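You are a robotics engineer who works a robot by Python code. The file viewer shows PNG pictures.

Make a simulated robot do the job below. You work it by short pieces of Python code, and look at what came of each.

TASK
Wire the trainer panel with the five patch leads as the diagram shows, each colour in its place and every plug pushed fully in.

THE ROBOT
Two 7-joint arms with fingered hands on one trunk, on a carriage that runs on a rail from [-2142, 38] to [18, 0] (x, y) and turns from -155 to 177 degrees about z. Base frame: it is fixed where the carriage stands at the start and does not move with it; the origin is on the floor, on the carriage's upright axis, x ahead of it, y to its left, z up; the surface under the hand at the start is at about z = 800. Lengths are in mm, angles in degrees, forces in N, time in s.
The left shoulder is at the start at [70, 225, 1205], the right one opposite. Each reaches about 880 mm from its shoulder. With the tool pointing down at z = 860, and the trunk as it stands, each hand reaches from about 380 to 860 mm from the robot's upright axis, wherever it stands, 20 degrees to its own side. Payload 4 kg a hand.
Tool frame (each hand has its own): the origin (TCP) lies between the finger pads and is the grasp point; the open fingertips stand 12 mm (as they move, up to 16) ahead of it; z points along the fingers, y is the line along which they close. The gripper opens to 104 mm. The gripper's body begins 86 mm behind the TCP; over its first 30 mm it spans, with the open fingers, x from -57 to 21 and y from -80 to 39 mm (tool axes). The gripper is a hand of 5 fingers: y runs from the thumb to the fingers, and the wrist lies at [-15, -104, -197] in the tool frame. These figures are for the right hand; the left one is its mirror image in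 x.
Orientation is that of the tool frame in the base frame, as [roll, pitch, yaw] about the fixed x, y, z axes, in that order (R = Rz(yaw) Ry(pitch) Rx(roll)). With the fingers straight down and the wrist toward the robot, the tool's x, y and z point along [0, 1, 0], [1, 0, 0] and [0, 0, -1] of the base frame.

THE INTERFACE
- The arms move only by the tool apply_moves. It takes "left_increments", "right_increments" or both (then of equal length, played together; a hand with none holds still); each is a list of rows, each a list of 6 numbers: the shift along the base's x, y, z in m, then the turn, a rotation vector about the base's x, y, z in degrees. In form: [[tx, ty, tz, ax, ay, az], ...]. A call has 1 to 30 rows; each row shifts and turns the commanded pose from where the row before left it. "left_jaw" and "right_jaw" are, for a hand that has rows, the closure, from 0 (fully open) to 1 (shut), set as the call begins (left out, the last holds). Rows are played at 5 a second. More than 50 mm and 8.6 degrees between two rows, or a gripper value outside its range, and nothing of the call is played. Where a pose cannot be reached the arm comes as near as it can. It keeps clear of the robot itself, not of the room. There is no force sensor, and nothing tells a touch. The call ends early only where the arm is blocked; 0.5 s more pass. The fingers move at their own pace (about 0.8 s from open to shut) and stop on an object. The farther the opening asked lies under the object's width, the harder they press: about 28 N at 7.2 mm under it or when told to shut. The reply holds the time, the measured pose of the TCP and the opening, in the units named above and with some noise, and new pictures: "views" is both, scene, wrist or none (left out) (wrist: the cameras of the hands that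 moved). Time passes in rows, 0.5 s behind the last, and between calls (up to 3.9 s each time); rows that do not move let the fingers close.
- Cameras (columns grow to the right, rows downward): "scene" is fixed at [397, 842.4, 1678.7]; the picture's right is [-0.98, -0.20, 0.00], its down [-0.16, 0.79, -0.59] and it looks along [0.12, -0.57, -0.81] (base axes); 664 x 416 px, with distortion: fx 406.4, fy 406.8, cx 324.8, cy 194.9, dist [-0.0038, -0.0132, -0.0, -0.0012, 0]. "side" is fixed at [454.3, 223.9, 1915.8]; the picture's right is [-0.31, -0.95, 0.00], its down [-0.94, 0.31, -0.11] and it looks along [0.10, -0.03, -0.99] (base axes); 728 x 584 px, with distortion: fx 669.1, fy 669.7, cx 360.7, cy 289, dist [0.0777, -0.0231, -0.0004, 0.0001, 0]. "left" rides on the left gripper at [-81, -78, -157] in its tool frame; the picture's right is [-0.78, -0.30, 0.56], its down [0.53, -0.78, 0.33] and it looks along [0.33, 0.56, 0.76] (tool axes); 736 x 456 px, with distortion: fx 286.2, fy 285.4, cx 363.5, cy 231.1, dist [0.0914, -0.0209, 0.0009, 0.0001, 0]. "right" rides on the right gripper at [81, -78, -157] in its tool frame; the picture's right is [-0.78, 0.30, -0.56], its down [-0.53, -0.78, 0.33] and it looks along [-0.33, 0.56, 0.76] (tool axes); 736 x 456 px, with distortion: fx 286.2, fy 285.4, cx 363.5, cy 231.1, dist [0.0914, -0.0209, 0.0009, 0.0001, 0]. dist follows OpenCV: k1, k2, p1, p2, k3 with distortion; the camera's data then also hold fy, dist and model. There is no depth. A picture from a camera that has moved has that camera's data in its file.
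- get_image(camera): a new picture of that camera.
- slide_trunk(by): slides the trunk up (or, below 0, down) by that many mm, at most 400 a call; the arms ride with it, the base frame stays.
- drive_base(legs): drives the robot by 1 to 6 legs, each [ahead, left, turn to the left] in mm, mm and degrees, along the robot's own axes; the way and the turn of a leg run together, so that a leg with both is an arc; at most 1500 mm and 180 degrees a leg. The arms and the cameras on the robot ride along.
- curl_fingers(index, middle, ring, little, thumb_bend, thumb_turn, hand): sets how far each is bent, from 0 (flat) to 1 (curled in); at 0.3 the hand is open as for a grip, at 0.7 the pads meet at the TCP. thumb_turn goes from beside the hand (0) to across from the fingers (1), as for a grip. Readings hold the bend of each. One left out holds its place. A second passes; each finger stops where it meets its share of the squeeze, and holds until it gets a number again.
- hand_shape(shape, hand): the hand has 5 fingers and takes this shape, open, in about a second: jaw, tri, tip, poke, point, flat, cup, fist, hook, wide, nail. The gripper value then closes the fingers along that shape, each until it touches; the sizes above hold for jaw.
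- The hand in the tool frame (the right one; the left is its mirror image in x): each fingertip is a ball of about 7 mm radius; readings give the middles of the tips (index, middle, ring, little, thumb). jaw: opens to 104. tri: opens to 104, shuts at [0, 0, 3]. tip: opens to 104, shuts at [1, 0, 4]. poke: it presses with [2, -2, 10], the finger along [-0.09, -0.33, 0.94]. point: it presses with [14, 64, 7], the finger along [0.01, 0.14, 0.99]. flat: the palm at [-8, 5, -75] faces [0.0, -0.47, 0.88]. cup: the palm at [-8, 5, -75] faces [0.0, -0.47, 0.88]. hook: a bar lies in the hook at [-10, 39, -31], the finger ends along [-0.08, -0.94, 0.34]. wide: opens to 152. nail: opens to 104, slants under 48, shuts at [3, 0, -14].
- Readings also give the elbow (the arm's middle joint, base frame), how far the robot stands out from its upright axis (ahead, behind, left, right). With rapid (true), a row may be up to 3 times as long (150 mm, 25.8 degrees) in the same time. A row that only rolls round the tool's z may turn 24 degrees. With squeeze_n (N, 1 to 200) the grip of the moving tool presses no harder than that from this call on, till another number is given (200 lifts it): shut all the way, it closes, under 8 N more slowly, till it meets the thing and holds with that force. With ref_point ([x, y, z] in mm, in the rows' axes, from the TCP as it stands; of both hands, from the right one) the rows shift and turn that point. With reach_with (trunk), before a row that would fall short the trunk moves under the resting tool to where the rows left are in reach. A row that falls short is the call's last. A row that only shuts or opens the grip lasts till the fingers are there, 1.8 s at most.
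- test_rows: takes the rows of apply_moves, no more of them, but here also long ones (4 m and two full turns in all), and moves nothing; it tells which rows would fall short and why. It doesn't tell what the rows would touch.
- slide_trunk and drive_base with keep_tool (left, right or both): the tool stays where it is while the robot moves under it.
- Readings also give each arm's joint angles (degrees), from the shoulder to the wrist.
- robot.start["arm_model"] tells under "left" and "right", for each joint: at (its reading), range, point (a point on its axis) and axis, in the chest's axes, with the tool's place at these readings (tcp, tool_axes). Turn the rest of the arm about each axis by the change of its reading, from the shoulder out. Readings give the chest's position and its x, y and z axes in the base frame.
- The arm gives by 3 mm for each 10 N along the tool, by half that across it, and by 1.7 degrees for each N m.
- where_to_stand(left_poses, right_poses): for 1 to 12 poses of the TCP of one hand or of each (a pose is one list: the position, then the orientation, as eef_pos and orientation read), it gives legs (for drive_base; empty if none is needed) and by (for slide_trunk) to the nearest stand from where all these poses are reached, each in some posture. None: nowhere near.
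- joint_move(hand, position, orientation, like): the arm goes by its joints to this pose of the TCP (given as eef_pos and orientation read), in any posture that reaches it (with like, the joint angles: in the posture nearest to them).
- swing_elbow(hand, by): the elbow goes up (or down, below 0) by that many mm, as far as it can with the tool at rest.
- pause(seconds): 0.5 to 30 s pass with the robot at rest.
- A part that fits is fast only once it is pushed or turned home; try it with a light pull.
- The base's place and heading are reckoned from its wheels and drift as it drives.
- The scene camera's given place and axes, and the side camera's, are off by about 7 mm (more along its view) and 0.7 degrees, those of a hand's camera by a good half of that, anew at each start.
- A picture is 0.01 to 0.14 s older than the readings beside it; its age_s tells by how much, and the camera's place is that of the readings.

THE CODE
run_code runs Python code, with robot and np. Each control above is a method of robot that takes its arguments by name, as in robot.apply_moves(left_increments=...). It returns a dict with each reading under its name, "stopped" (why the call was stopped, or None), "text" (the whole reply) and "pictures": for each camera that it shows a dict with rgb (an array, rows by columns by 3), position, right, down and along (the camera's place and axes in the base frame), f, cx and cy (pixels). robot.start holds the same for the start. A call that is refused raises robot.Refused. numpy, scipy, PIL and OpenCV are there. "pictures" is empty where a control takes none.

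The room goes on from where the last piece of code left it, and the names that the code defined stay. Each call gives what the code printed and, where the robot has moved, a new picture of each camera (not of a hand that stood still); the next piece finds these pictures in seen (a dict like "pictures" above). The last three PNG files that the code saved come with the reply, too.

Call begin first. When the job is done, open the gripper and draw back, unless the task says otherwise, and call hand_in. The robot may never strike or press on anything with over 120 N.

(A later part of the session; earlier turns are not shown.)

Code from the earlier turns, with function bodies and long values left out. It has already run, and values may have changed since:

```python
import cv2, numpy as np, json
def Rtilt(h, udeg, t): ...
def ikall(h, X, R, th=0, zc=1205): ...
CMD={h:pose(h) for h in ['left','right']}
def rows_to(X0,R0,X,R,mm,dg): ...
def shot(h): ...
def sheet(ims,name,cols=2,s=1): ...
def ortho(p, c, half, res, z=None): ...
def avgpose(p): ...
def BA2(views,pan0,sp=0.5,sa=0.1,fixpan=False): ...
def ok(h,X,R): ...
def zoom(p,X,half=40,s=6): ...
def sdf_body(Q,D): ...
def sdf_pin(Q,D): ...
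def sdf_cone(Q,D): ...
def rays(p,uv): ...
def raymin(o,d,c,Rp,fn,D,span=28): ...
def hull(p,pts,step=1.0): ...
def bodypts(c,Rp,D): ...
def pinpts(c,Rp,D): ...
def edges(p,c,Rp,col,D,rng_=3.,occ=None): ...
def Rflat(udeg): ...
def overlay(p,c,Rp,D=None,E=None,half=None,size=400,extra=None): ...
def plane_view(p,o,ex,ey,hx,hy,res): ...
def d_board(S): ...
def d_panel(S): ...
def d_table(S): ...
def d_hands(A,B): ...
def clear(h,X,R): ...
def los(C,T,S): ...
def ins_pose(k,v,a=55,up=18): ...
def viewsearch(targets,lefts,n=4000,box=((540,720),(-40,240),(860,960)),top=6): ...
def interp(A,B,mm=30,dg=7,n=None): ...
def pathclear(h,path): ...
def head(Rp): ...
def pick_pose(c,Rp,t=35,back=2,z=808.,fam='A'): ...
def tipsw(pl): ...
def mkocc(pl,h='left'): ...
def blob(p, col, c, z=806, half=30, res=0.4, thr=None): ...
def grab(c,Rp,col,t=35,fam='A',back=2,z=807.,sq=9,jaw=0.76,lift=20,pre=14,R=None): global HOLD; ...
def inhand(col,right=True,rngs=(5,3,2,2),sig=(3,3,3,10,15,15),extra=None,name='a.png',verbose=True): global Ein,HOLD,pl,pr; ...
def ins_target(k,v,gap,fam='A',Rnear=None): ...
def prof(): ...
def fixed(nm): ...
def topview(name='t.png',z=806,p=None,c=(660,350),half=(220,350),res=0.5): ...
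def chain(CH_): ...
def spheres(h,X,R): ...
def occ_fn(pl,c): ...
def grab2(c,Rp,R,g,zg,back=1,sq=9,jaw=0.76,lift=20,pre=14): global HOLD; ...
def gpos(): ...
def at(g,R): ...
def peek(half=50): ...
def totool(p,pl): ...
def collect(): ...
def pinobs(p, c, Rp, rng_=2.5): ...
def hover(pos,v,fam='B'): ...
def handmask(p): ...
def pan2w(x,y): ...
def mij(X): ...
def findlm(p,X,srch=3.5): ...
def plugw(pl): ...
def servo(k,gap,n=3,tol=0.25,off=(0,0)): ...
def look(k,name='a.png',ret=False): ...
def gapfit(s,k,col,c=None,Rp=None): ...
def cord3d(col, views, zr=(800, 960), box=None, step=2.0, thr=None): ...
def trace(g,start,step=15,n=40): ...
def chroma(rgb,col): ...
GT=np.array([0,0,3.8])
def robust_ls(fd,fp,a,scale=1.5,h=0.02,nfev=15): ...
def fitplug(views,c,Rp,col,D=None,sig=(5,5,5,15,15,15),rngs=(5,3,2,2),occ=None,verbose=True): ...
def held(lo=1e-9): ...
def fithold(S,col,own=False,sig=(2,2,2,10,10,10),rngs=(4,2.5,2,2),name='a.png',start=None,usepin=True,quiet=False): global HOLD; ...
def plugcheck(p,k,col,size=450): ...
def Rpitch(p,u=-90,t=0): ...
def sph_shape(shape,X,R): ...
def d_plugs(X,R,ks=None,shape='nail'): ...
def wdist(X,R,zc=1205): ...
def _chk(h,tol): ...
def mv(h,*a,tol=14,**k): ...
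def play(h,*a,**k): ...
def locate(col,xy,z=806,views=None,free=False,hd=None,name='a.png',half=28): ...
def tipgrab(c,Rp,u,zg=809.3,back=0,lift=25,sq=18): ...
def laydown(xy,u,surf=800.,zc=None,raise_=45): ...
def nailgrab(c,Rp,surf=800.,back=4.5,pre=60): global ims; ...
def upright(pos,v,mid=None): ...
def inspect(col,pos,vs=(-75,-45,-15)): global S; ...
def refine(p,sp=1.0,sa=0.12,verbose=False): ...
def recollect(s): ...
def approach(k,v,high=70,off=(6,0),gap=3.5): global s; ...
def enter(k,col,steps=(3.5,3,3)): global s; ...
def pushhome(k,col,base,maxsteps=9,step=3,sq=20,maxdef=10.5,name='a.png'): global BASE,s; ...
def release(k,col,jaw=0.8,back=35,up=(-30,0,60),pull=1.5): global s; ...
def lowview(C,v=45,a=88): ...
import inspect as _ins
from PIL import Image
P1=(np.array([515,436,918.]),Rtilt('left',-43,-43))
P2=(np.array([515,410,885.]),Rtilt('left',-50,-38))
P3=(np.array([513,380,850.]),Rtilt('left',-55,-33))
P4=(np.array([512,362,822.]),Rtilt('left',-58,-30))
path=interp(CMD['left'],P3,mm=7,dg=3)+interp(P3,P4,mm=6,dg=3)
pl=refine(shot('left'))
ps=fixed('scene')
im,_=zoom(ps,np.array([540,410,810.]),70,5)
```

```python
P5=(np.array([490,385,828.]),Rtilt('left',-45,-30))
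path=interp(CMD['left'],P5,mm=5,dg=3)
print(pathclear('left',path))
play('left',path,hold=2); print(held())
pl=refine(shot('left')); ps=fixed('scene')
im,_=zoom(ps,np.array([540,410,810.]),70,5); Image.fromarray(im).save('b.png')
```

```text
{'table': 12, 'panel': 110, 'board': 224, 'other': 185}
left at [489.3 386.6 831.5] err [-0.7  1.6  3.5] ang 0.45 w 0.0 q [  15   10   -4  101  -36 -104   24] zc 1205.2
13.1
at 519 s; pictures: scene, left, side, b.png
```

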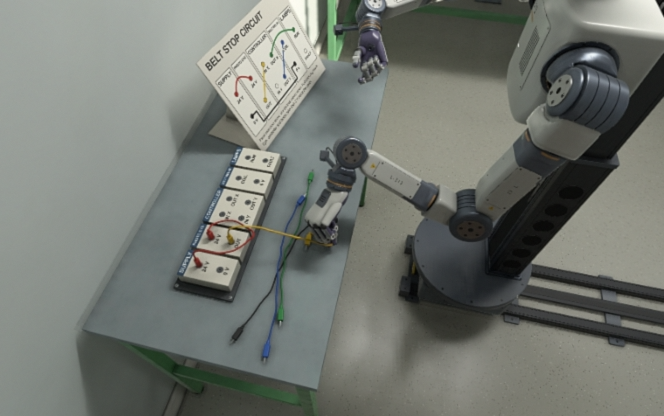

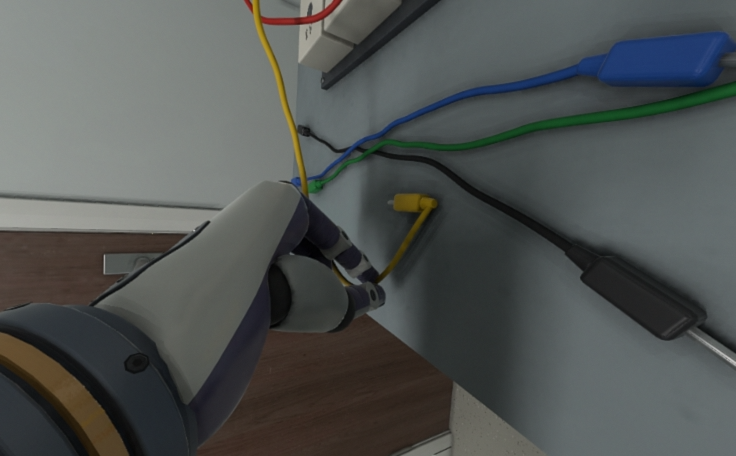

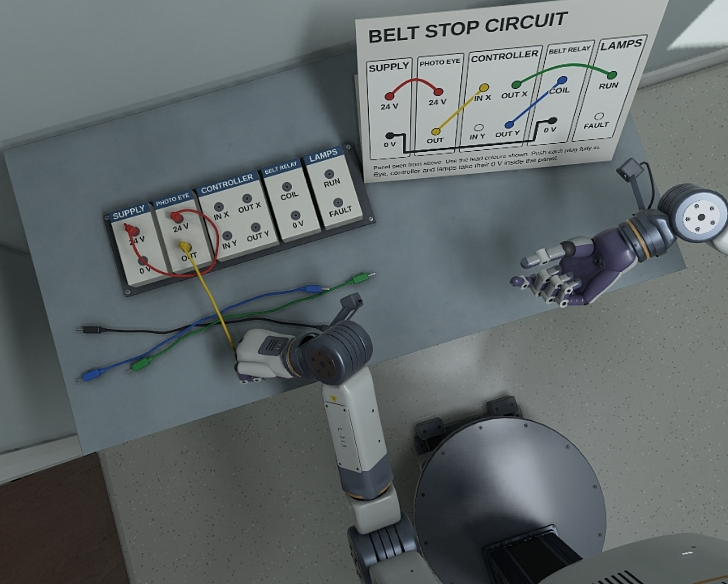

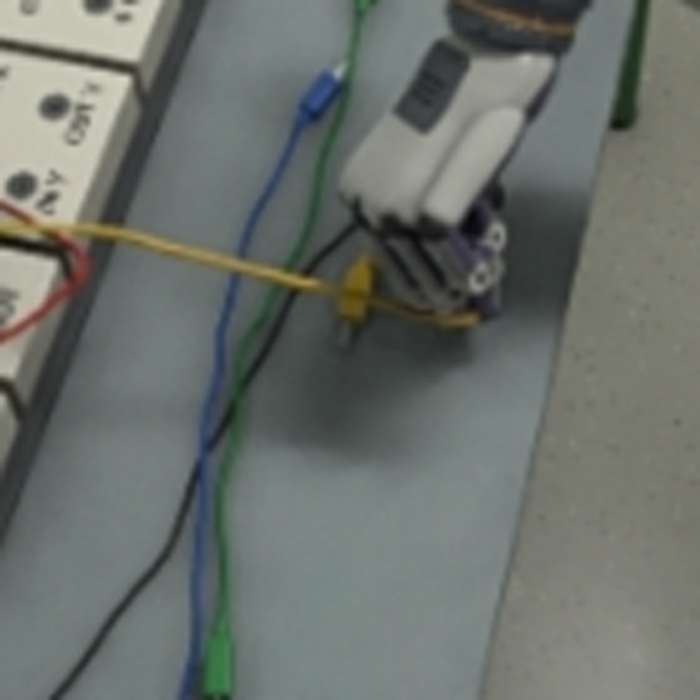

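```python
P6=(np.array([494,372,820.]),Rtilt('left',-58,-25))
path=interp(CMD['left'],P6,mm=4,dg=3)
print(pathclear('left',path))
play('left',path,hold=2)
mv('left',jaw=0.85,hold=4,quiet=True); mv('left',jaw=0.7,hold=4,quiet=True)
p0=shot('left')
mv('left',d=[0,-12,20],mm=5,hold=1,quiet=True); mv('left',d=[0,-15,60],mm=10,hold=3,quiet=True)
pl=refine(shot('left')); ps=fixed('scene')
im,_=zoom(ps,np.array([540,410,810.]),70,5); Image.fromarray(im).save('b.png'); Image.fromarray(p0['rgb']).save('a.png')
```

```text
{'table': 9, 'panel': 127, 'board': 230, 'other': 200}
left at [494.1 373.3 821.6] err [0.1 1.3 1.6] ang 0.1 w 0.0 q [ 10  13  -4 108 -26 -96  20] zc 1205.9
at 528 s; pictures: scene, left, side, b.png, a.png
```

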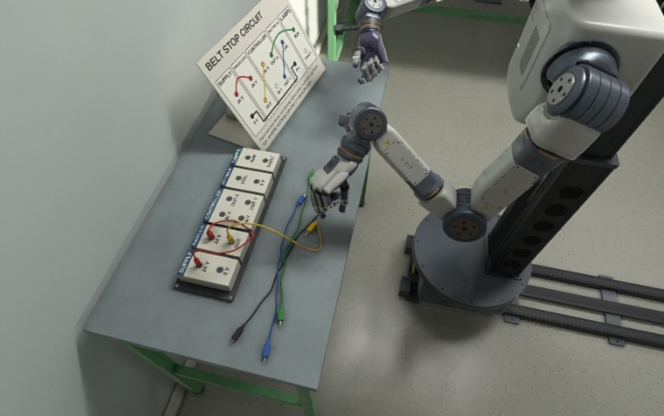

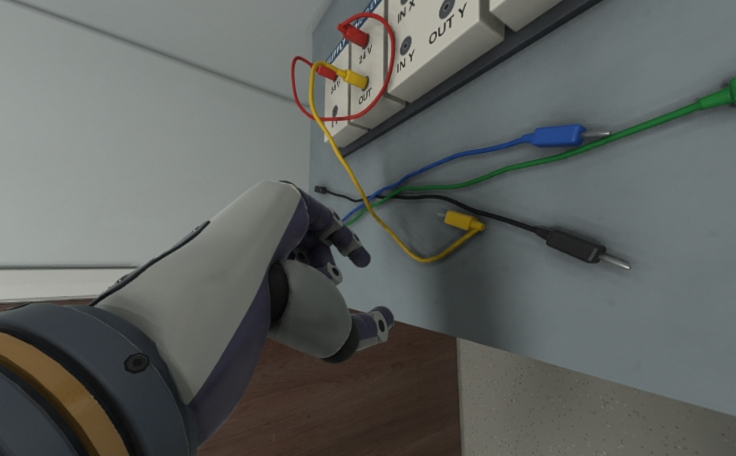

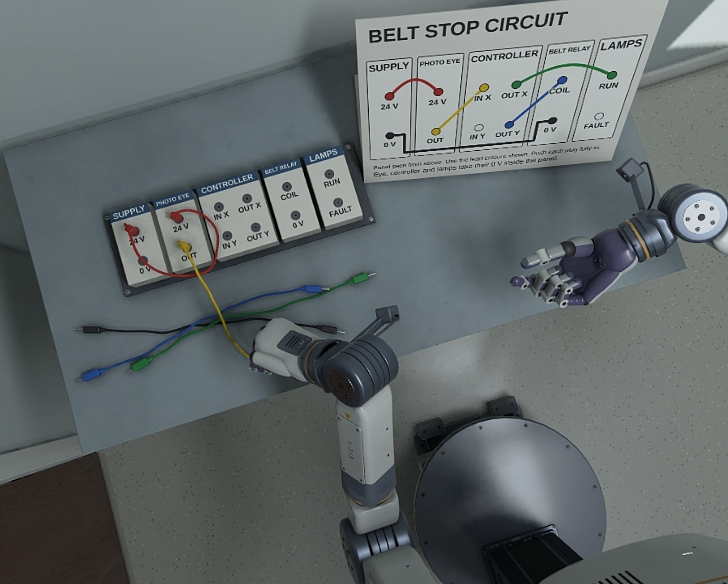

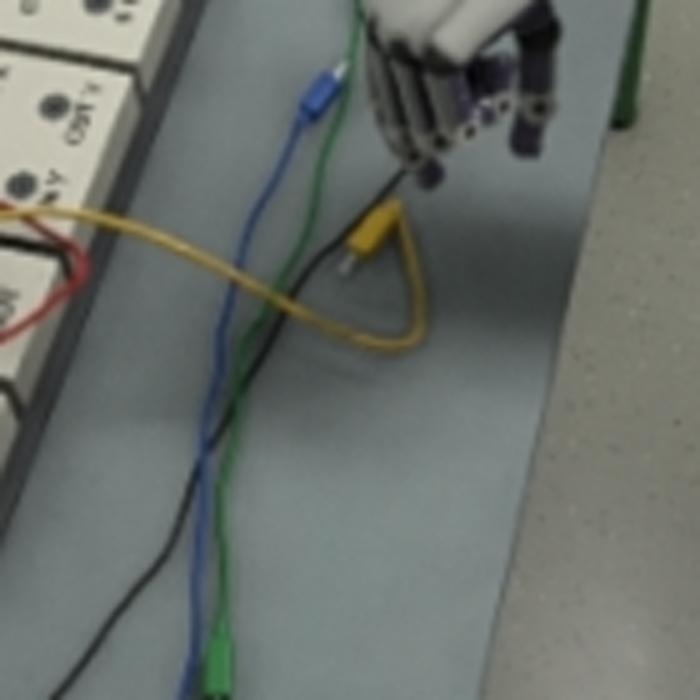

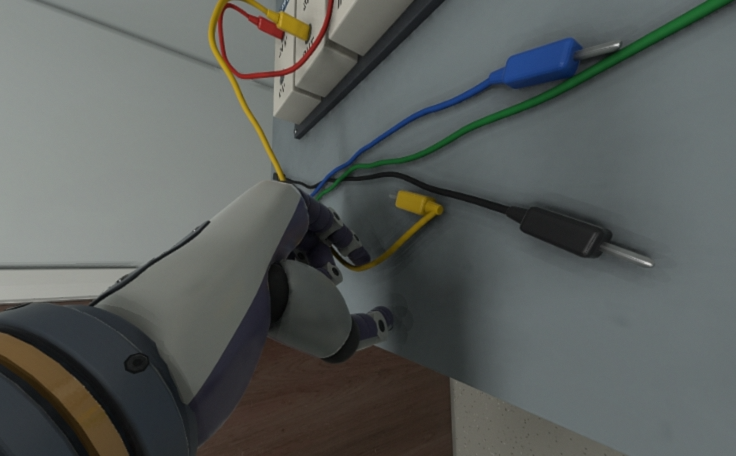

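```python
T_=(np.array([540,470,915.]),Rtilt('left',-90,0))
path=interp(CMD['left'],(np.array([505,380,930.]),Rtilt('left',-75,-10)),mm=20)
path+=interp(path[-1],(np.array([530,470,950.]),Rtilt('left',-90,0)),mm=20)
print(pathclear('left',path)); play('left',path,hold=3)
p1=refine(shot('left'),verbose=True)
c,Rp=locate('y',(540,360),views=[p1])
im,X=ortho(p1,[540,370,804],(80,110),0.25); Image.fromarray(np.clip(255*(im/255.)**0.7,0,255).astype(np.uint8)).save('b.png')
```

```text
{'table': 97, 'panel': 159, 'board': 311, 'other': 184}
left at [529.9 470.6 953.5] err [-0.1  0.6  3.5] ang 0.37 w 30.4 q [  25   25   27  103   28 -101  -18] zc 1205.4
refine left 7 socks 31 all; X [529.5 470.5 953.7] X-cmd [-0.5  0.5  3.7] d [-0.34, 0.43, -0.21, 0.06, -0.06, -0.04] rms px 0.04
y c [548.2 342.  806. ] head 68.9 pitch -0.3 roll -17.9 n [74] bias -0.10
at 530 s; pictures: scene, left, side, a.png, b.png
```

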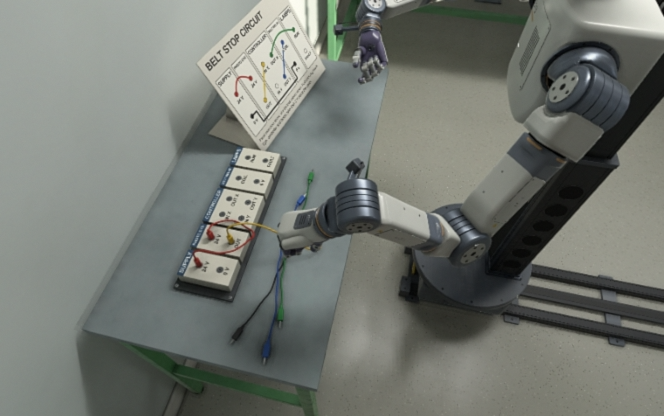

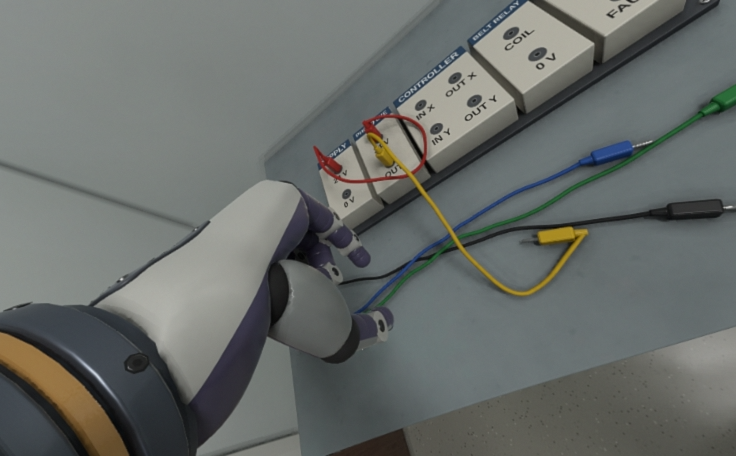

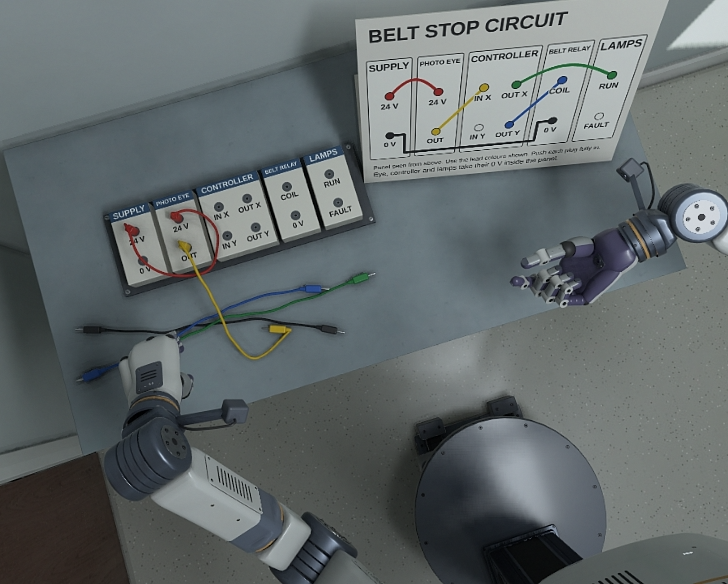

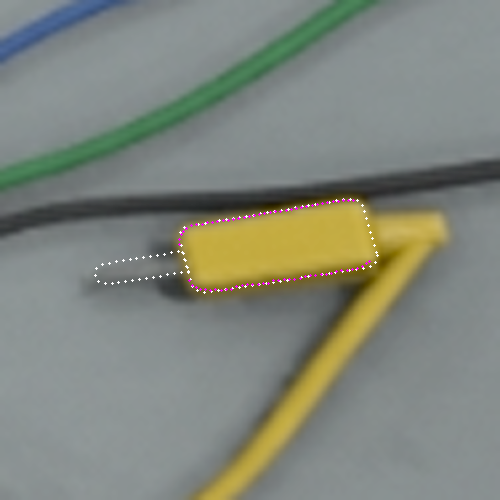

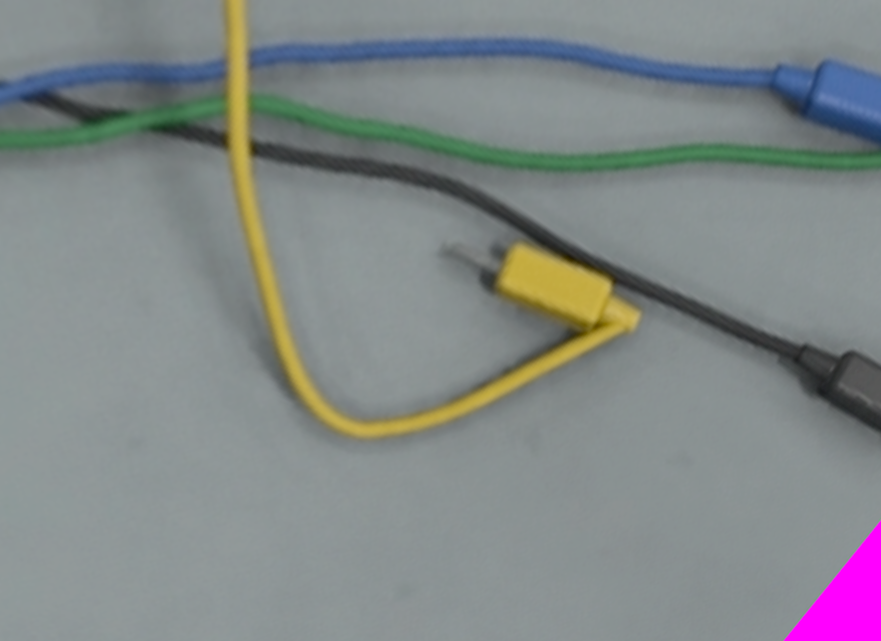

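```python
print([j['range'] for j in robot.start['arm_model']['left']['joints']] if 'joints' in robot.start['arm_model']['left'] else robot.start['arm_model']['left'].keys())
cy,Rpy=c.copy(),Rp.copy()
for pos in ([525,340,808],[560,200,808],[520,500,808]):
    for t,us in ((0,(-240,-220,-200,-180,-20,0,20,40)),(-50,(-220,-200,-180,-160,-145,-50,-35))):
        o=[]
        for u in us:
            d,sol=ikall('left',np.array(pos,float),Rtilt('left',u,t))
            o.append((u,round(d),len(sol),np.round(sol[0]).astype(int).tolist() if sol else None))
        print(pos,t)
        for x in o: print('   ',x)
```

```text
dict_keys(['at', 'range', 'point', 'axis', 'slides', 'tcp', 'tool_axes'])
code4:33: RuntimeWarning: divide by zero encountered in scalar divide
  dq*=min(1,20/np.abs(dq).max()); q=np.clip(q+dq,lo,hi)
[525, 340, 808] 0
    (-240, 608, 5, [71, -11, 91, 53, -86, -111, 165])
    (-220, 599, 4, [54, 42, -57, 57, 96, -101, -120])
    (-200, 581, 7, [49, 48, -53, 64, 101, -90, -103])
    (-180, 556, 6, [56, 57, -72, 73, -65, 69, 91])
    (-20, 452, 4, [42, 47, -60, 101, 25, -103, 112])
    (0, 483, 6, [59, 46, -80, 93, -137, 106, -43])
    (20, 517, 8, [72, 42, -97, 84, 63, -104, 156])
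    (40, 549, 8, [38, -17, 30, 75, -69, -109, 96])
[525, 340, 808] -50
    (-220, 566, 6, [33, 59, -49, 69, -48, 73, 14])
    (-200, 513, 4, [6, 32, 12, 85, 87, -83, -140])
    (-180, 462, 7, [86, 72, -134, 98, 44, 19, -36])
    (-160, 420, 6, [-11, 46, -5, 108, 57, -31, -79])
    (-145, 399, 7, [-11, 34, -3, 113, 26, -38, -55])
    (-50, 536, 7, [72, 30, -108, 79, -137, 109, -100])
    (-35, 575, 6, [73, 25, -109, 66, 54, -111, 85])
[560, 200, 808] 0
    (-240, 621, 6, [69, 24, -85, 47, -72, 98, 52])
    (-220, 604, 4, [54, 26, -51, 55, 87, -100, -109])
    (-200, 580, 6, [39, 14, -10, 65, -125, 110, 83])
    (-180, 549, 6, [58, 43, -72, 75, 104, -64, -72])
    (-20, 498, 8, [21, -19, 0, 89, -53, -95, 63])
    (0, 531, 8, [66, 25, -88, 80, 49, -110, 146])
    (20, 564, 2, [69, 21, -91, 70, -118, 111, -19])
    (40, 592, 1, [73, 18, -97, 60, -101, 108, -5])
[560, 200, 808] -50
    (-220, 538, 7, [30, 44, -39, 78, -69, 67, 33])
    (-200, 486, 5, [80, 55, -123, 92, 12, 20, -8])
    (-180, 441, 6, [31, 57, -61, 103, 61, -16, -69])
    (-160, 413, 5, [16, 46, -43, 110, 14, -34, -27])
    (-145, 408, 5, [3, 23, -22, 111, 0, -48, -38])
    (-50, 598, 5, [33, -18, -8, 57, -69, -102, 30])
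    (-35, 634, 8, [44, -18, -2, 40, -67, -110, 44])
[520, 500, 808] 0
    (-240, 662, 0, None)
    (-220, 662, 0, None)
    (-200, 652, 7, [57, 44, -45, 26, 88, -104, -133])
    (-180, 633, 6, [50, 53, -48, 41, 104, -91, -112])
    (-20, 483, 5, [53, 67, -77, 93, -143, 79, -72])
    (0, 508, 8, [97, -8, 138, 87, -158, -15, 70])
    (20, 540, 7, [65, 56, -86, 77, -127, 97, -44])
    (40, 574, 8, [37, 9, 21, 66, 136, 111, -85])
[520, 500, 808] -50
    (-220, 658, 0, None)
    (-200, 608, 6, [21, 36, 27, 53, -103, 103, 20])
    (-180, 553, 5, [85, 75, -136, 73, -159, -44, 167])
    (-160, 502, 7, [0, 24, 34, 88, -109, 69, 56])
    (-145, 469, 7, [32, 83, -73, 97, 115, 11, -97])
    (-50, 538, 8, [23, 5, 11, 78, -55, -83, 8])
    (-35, 579, 4, [46, -16, 56, 65, 78, 65, -165])
at 530 s; pictures: none, as the robot has not moved
```

```python
pS=fixed('side'); pC=fixed('scene')
g=cord3d('y',[p1,pS],box=((470,740),(290,480)),zr=(798,930),step=1.0)
print(len(g))
tr=trace(g,[540,321,806],step=12,n=40); print(tr.round(1)); print(np.linalg.norm(np.diff(tr,axis=0),axis=1).sum())
import linecache
ks=[k for k in linecache.cache if k.startswith('code')]; print(ks[-12:])
```

```text
98857
[[540.  321.  806. ]
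 [540.4 330.8 807.4]
 [543.  337.3 810.8]
 [547.  342.9 812.6]
 [549.8 349.  808.8]
 [550.2 344.9 800.5]
 [547.2 334.9 800.9]
 [535.5 333.9 799.9]
 [530.3 340.7 806.3]
 [526.6 345.5 813.6]
 [523.1 350.3 819.8]
 [519.1 356.8 824. ]
 [516.2 361.7 829.2]
 [514.1 364.4 835.8]
 [516.5 356.9 842.2]
 [520.  348.9 845.7]
 [524.9 340.9 848.3]
 [529.3 335.4 842.9]
 [533.5 336.3 834.3]
 [537.9 337.1 826.4]
 [539.2 338.3 822.3]
 [538.5 338.6 822.9]
 [539.9 341.  823.8]
 [546.2 348.4 826.7]
 [543.3 346.4 837. ]
 [539.5 341.7 845.5]
 [530.  334.2 853. ]
 [524.  339.7 861.4]
 [520.4 343.9 870.5]
 [518.  345.8 880.5]
 [516.3 347.3 891.5]
 [514.  349.7 902.5]
 [511.7 352.7 913.2]
 [509.5 356.1 923.8]
 [508.4 365.3 927.7]]
315.8612334341572
['code75', 'code76', 'code77', 'code78', 'code79', 'code80', 'code81', 'code82', 'code83', 'code84', 'code85', 'code86']
at 530 s; pictures: none, as the robot has not moved
```

```python
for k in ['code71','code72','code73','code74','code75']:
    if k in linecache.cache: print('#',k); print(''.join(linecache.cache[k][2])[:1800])
pR=refine(shot('right'),verbose=True); Image.fromarray(pR['rgb']).save('a.png')
g=cord3d('y',[p1,pS,pR],box=((470,740),(290,480)),zr=(798,930),step=1.0)
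print(len(g))
if len(g):
    tr=trace(g,[535,332,803],step=12,n=40); print(tr.round(1))
```

```text
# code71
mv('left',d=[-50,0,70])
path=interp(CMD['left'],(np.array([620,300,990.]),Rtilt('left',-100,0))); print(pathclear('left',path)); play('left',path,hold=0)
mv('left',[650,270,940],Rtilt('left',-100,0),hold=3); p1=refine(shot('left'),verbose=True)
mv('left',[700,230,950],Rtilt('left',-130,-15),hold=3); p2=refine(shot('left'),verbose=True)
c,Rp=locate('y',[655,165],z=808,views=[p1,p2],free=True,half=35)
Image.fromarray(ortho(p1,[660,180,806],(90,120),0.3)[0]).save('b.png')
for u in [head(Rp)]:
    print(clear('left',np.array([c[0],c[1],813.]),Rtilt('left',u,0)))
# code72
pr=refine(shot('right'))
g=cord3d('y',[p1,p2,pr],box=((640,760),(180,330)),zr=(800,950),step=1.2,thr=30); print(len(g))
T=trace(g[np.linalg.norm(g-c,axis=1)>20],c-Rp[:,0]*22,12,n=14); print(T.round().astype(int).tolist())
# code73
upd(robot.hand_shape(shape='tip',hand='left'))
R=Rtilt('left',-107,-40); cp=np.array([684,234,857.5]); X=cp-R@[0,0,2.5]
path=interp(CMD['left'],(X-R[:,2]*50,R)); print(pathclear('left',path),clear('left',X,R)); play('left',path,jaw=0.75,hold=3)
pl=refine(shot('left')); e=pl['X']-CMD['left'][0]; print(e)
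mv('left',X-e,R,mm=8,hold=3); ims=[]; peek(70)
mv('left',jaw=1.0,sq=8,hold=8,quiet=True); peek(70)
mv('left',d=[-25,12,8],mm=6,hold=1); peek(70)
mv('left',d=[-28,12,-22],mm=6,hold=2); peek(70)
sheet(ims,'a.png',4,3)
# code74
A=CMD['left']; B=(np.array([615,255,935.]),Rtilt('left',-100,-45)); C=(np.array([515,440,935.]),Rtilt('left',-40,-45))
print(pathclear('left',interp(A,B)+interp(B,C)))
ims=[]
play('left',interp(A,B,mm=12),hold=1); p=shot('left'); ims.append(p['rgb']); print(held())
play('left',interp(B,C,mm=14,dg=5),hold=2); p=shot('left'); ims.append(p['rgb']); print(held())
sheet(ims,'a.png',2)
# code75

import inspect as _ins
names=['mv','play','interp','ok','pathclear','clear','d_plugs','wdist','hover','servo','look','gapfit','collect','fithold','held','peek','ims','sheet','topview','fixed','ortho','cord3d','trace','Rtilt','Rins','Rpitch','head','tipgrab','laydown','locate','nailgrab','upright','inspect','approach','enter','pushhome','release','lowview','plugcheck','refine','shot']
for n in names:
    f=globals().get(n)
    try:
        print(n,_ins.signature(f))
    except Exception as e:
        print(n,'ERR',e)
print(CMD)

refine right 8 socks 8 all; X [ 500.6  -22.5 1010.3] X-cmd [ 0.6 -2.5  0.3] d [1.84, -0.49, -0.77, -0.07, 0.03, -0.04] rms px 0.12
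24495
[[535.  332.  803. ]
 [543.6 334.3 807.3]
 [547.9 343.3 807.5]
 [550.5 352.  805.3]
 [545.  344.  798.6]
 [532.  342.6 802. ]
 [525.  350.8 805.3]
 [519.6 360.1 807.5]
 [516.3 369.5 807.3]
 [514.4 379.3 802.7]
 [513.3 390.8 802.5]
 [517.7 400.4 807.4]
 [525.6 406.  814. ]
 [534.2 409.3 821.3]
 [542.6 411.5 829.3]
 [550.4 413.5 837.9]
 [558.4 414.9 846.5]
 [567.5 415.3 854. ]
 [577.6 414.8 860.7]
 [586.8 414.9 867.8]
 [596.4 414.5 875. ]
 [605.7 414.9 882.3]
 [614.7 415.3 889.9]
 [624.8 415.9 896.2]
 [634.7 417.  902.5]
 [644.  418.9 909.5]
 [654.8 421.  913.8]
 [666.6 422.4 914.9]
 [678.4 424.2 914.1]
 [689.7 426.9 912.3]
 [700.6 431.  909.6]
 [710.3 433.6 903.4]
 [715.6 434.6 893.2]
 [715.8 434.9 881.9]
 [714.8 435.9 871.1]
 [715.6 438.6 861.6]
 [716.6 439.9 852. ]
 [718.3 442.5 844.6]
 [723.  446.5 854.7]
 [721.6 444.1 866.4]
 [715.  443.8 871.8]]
at 530 s; pictures: a.png
```

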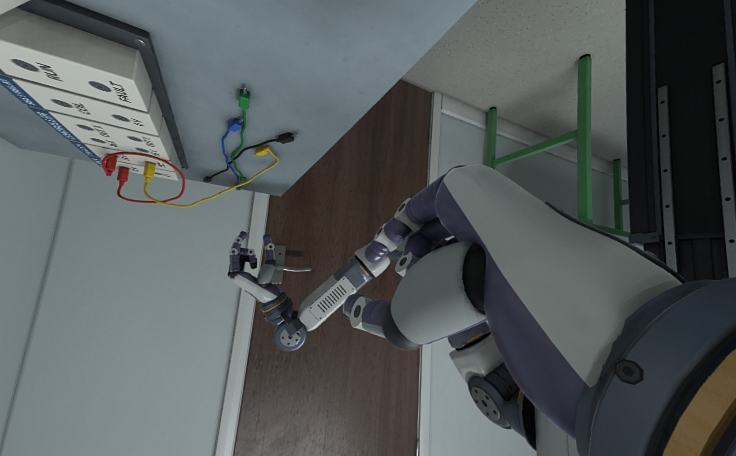

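```python
def tpath(h,path,mm=60,dg=15):
    X0,R0=CMD[h]; rows=[]
    for X,R in path:
        rows+=rows_to(X0,R0,X,R,mm,dg); X0,R0=np.array(X,float),R
    t=robot.test_rows(**{h+'_increments':[[float(v) for v in r_] for r_ in rows]})
    return len(rows),t['text'][:420]
def yawpath(pts,mm=10,dg=6):
    # pts: list of (xyz,u,t); linear in u and t
    out=[]
    for a,b in zip(pts[:-1],pts[1:]):
        n=max(1,int(np.ceil(max(np.linalg.norm(np.array(b[0],float)-a[0])/mm,abs(b[1]-a[1])/dg,abs(b[2]-a[2])/dg))))
        for s_ in np.arange(1,n+1)/n:
            out.append((np.array(a[0],float)*(1-s_)+np.array(b[0],float)*s_,Rtilt('left',a[1]*(1-s_)+b[1]*s_,a[2]*(1-s_)+b[2]*s_)))
    return out
for u0 in (45,30,10):
    pts=[([530,470,950],-90,0),([548,342,900],u0,0),([548,342,812],u0,0),([520,330,835],-65,0),([420,420,835],-150,0),([490,480,812],-170,0)]
    print(u0,tpath('left',yawpath(pts,mm=200,dg=22),mm=200,dg=23))
```

```text
45 (18, 'every row is in reach\nleft fingertips at the last pose, as now bent (base frame): [[493.0, 460.0, 811.0], [497.0, 487.0, 862.0], [513.0, 493.0, 870.0], [524.0, 495.0, 877.0], [485.0, 505.0, 812.0]]')
30 (17, 'every row is in reach\nleft fingertips at the last pose, as now bent (base frame): [[493.0, 460.0, 811.0], [497.0, 487.0, 862.0], [513.0, 493.0, 870.0], [523.0, 496.0, 877.0], [485.0, 505.0, 812.0]]')
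10 (15, 'every row is in reach\nleft fingertips at the last pose, as now bent (base frame): [[493.0, 460.0, 811.0], [497.0, 487.0, 862.0], [513.0, 493.0, 870.0], [523.0, 496.0, 877.0], [485.0, 505.0, 812.0]]')
at 530 s; pictures: scene, side
```

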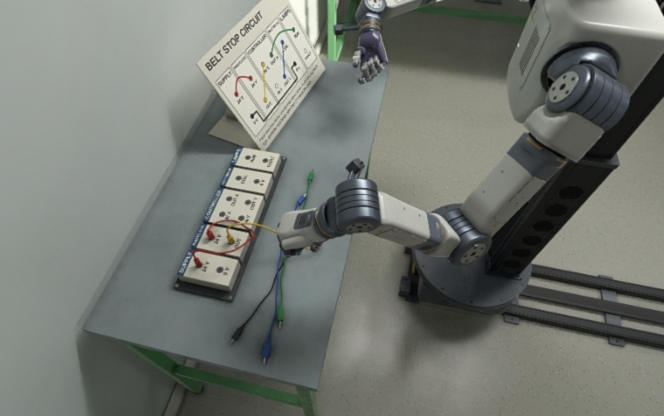

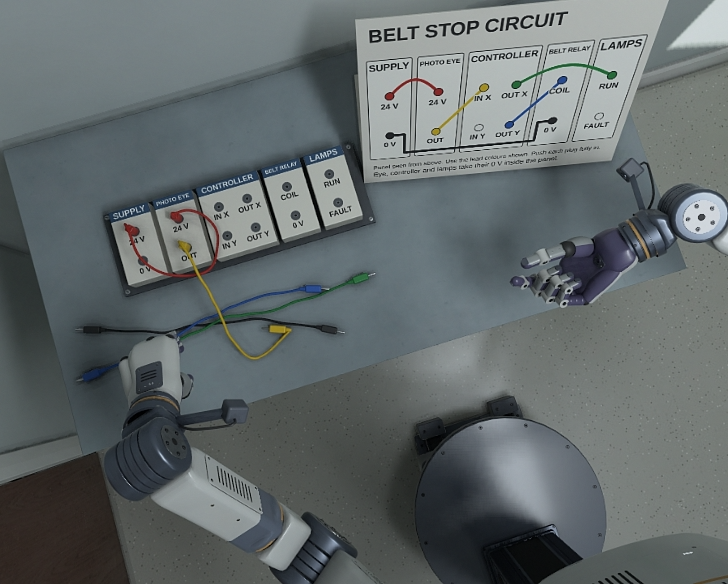

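```python
for u0 in (69,60,52):
    pts=[([530,470,950],-90,0),([548,342,900],u0,0),([548,342,812],u0,0),([520,330,835],-65,0),([420,420,835],-150,0),([490,480,812],-170,0)]
    print(u0,tpath('left',yawpath(pts,mm=200,dg=22),mm=200,dg=23)[1][:200])
path=yawpath([([530,470,950],-90,0),([520,350,950],-20,0),([540,340,900],50,0)],mm=20,dg=7)
print(len(path),pathclear('left',path))
play('left',path,jaw=0.8,hold=3)
p2=refine(shot('left'),verbose=True)
```

```text
69 left hand would fall short: row 8, 9 (row 8: the arm would meet the robot's body; short by 18.0 mm and 21.0 degrees; another posture of the arm reaches the last pose; with reach_with the robot looks f
60 left hand would fall short: row 7, 8 (row 7: joint 6, 7 at its end (1 is at the shoulder); short by 9.0 mm and 9.0 degrees; another posture of the arm reaches the last pose; with reach_with the robot 
52 every row is in reach
left fingertips at the last pose, as now bent (base frame): [[493.0, 460.0, 811.0], [497.0, 487.0, 862.0], [513.0, 493.0, 870.0], [523.0, 495.0, 877.0], [485.0, 505.0, 812.0]]
20 {'table': 89, 'panel': 125, 'board': 239, 'other': 216}
NOT PLAYED left hand would fall short: row 20 (row 20: joint 6, 7 at its end (1 is at the shoulder); short by 2.0 mm and 3.0 degrees; another posture of the arm reaches the last pose; with reach_with the robot looks for a place from which the rows are in reach)
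left fingertips at the last pose, as now bent (base frame): [[522.0, 355.0, 899.0], [537.0, 332.0, 949.0], [529.0, 318.0, 957.0], [522.0, 308.0, 964.
Traceback (most recent call last):
  File "code89", line 7, in <module>
    play('left',path,jaw=0.8,hold=3)
    ~~~~^^^^^^^^^^^^^^^^^^^^^^^^^^^^
  File "code63", line 9, in play
    _play(h,*a,**k); _chk(h,10)
    ~~~~~^^^^^^^^^^
  File "code18", line 9, in play
    if not t.startswith('every row'): print('NOT PLAYED',t[:400]); raise RuntimeError('reach')
                                                                   ^^^^^^^^^^^^^^^^^^^^^^^^^^^
RuntimeError: reach
at 530 s; pictures: scene, side
```

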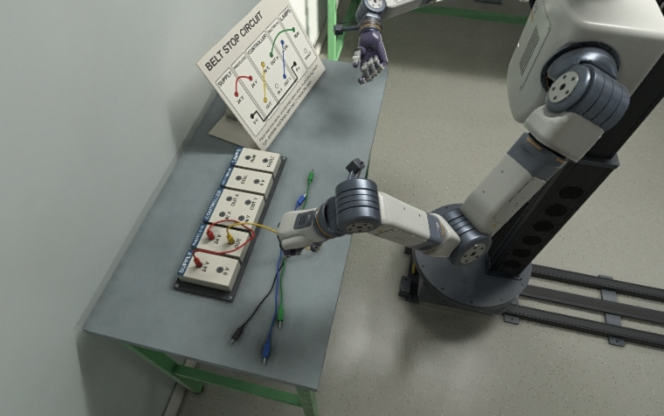

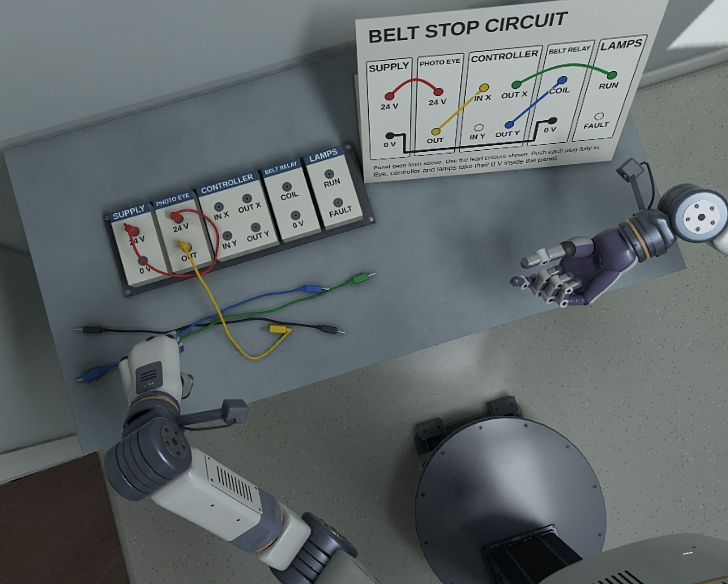

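```python
path=yawpath([([530,470,950],-90,0),([520,350,930],-30,5),([545,340,865],44,10)],mm=20,dg=7)
print(len(path),pathclear('left',path))
play('left',path,jaw=0.8,hold=3)
p2=refine(shot('left'),verbose=True)
print(tpath('left',yawpath([([545,340,865],44,10),([548,342,812],44,10),([520,330,835],-65,0),([420,420,835],-150,0),([490,480,812],-170,0)],mm=200,dg=20),mm=200,dg=23))
c,Rp=locate('y',(548,342),views=[p2,p1],hd=69)
```

```text
20 {'table': 54, 'panel': 109, 'board': 226, 'other': 192}
left at [544.3 341.  868.2] err [-0.7  1.   3.2] ang 0.44 w 20.5 q [  38  -14   20   80  -67 -115  103] zc 1205.6
refine left 0 socks 3 all; X [545.7 341.3 868.7] X-cmd [0.7 1.3 3.7] d [0.95, 0.78, -0.1, 0.0, -0.0, -0.02] rms px 0.05
(13, 'every row is in reach\nleft fingertips at the last pose, as now bent (base frame): [[492.0, 465.0, 811.0], [498.0, 487.0, 862.0], [513.0, 493.0, 870.0], [525.0, 496.0, 876.0], [486.0, 500.0, 812.0]]')
y c [547.9 342.8 807.2] head 68.9 pitch -0.3 roll -7.6 n [64, 77] bias -0.60
at 535 s; pictures: scene, left, side, a.png
```

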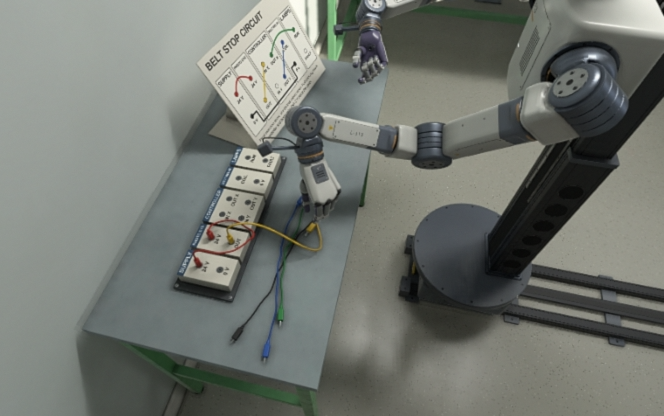

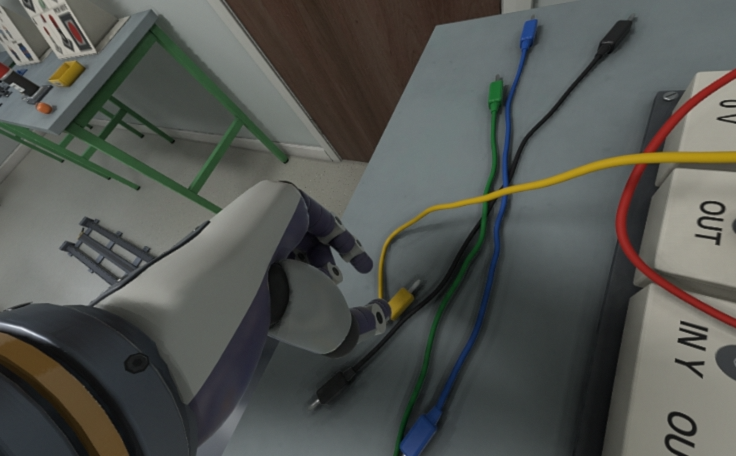

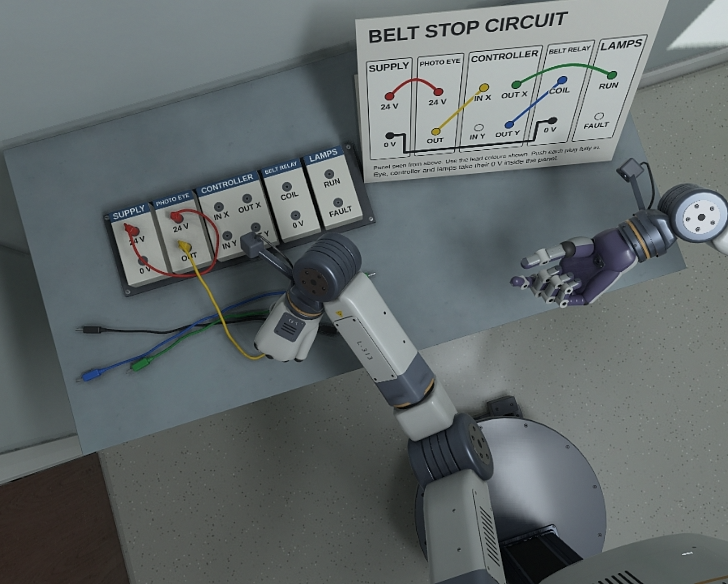

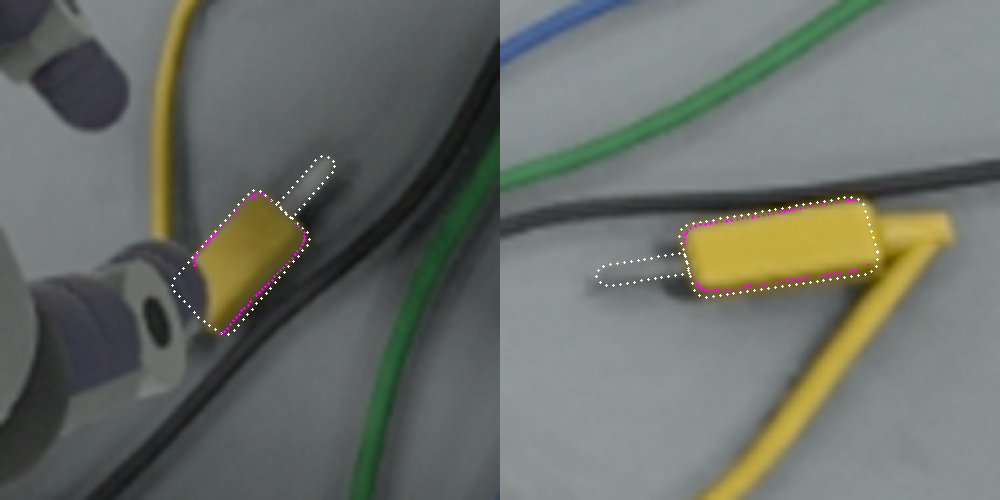

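```python
c=np.array([548.2,342.3,806.]); Rp=Rflat(69)
grab2(c,Rp,Rtilt('left',44,10),GT,809.6,back=-1,sq=18,jaw=0.8,lift=14); print(held())
ims=[]; peek(70); sheet(ims,'a.png',1,4)
```

```text
pose error [0.2 1.9 3.2] socks 0
down   20.5 [-0.6, 17.1, 4.6] [-0.2, -19.0, 2.9]
  z short by 1.2
closed 6.0 [-1.0, 6.9, 3.5] [2.8, -13.4, 3.4]
lifted 5.5 [-1.0, 6.9, 3.5] [3.6, -11.6, 1.8]
19.1
5.5 [[-1.0, 6.9, 3.5], [3.6, -11.6, 1.8]]
at 542 s; pictures: scene, left, side, a.png
```

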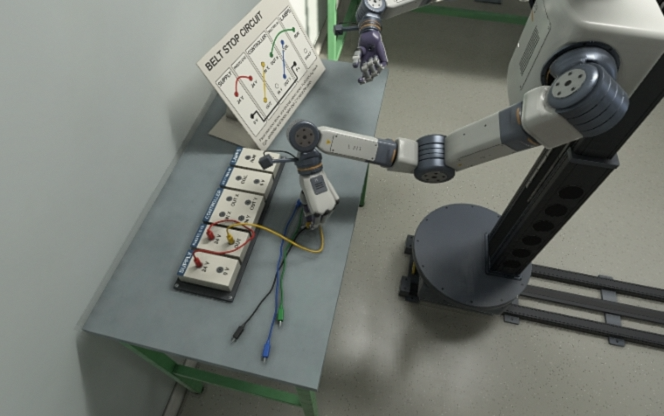

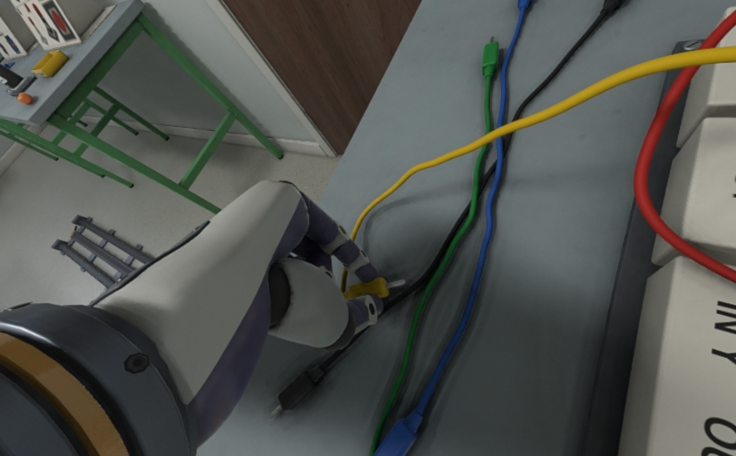

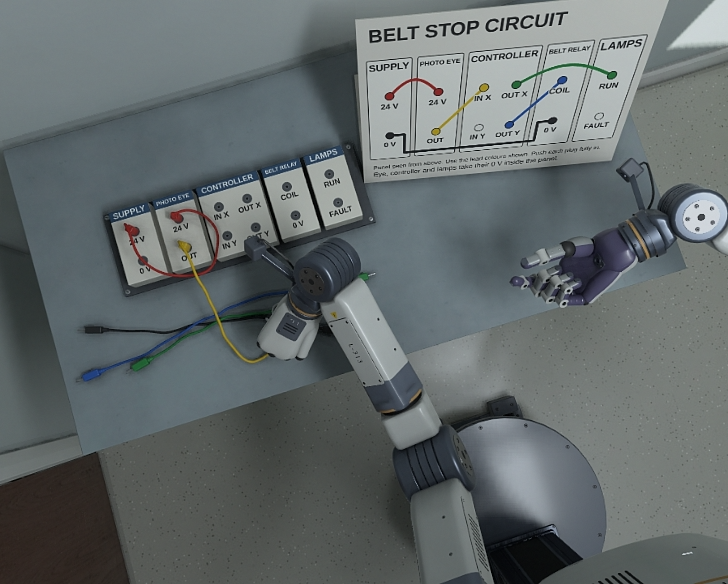

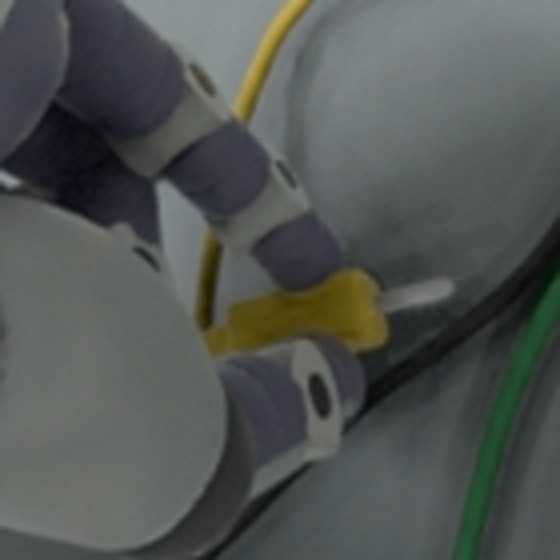

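```python
X0=CMD['left'][0].copy(); print(X0)
path=yawpath([(X0,44,10),(X0+[-20,0,3],25,9)],mm=5,dg=5)
play('left',path,hold=2); print(held())
ims=[]; peek(90); sheet(ims,'a.png',1,4)
```

```text
[547.8 340.9 824.1]
left at [527.4 342.4 830.3] err [-0.4  1.5  3.2] ang 0.21 w 5.5 q [  25   -3    4   90  -47 -115   96] zc 1205.2
19.1
5.5 [[-1.0, 6.9, 3.5], [3.6, -11.6, 1.8]]
at 543 s; pictures: scene, left, side, a.png
```

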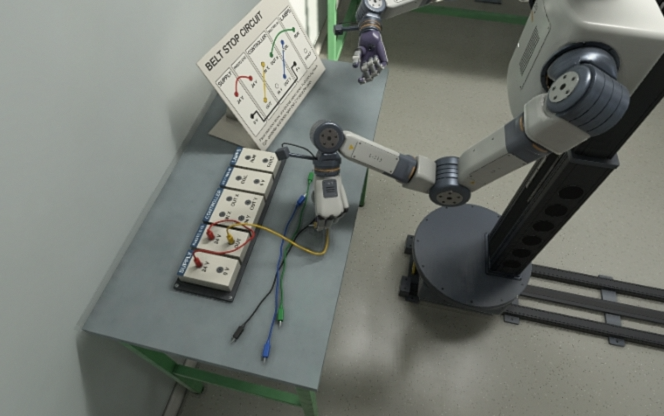

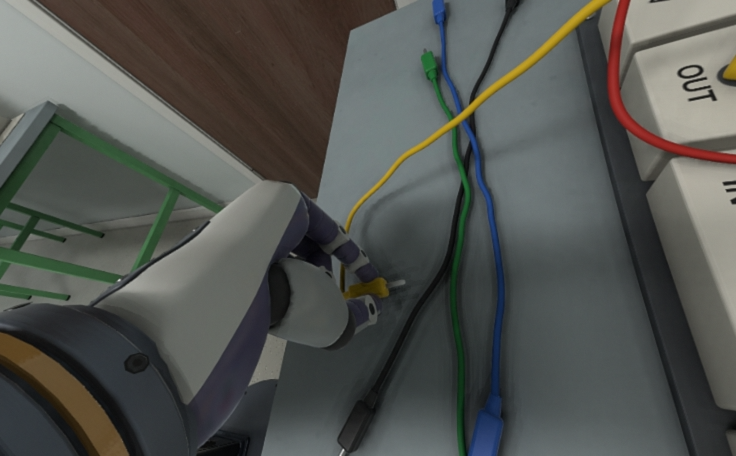

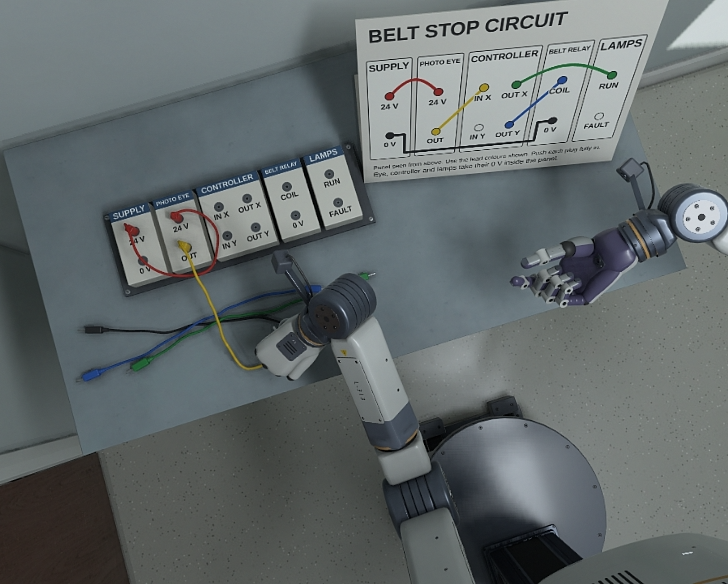

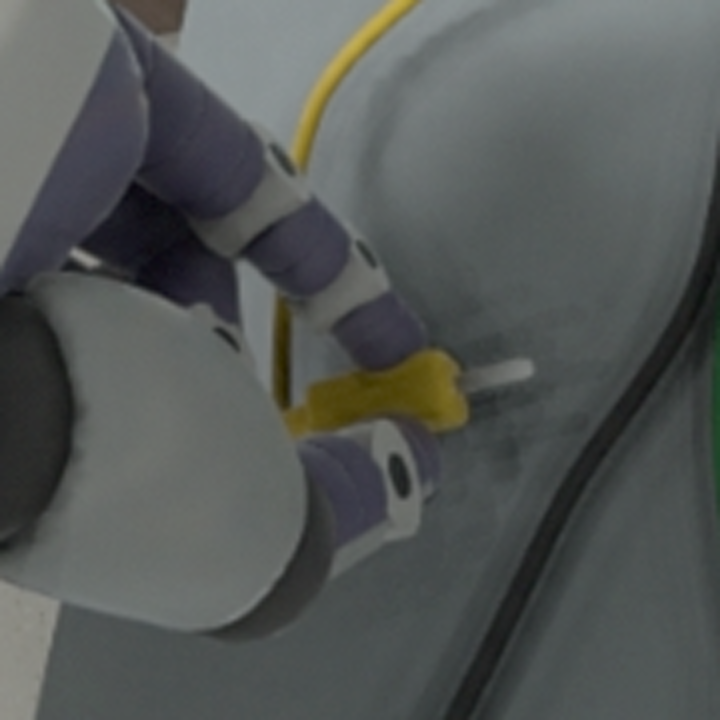

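```python
X0=CMD['left'][0].copy()
path=yawpath([(X0,25,9),([500,335,834],-60,5),([450,350,836],-110,0)],mm=7,dg=5)
print(len(path),pathclear('left',path))
play('left',path,hold=2); print(held())
ims=[]; peek(90); sheet(ims,'a.png',1,4)
```

```text
27 {'table': 17, 'panel': 128, 'board': 249, 'other': 177}
left at [448.9 352.3 838.3] err [-1.1  2.3  2.3] ang 0.1 w 5.4 q [-10  45   8 118  51 -68  -6] zc 1205.6
19.1
5.4 [[-1.0, 6.9, 3.5], [3.6, -11.6, 1.8]]
at 549 s; pictures: scene, left, side, a.png
```

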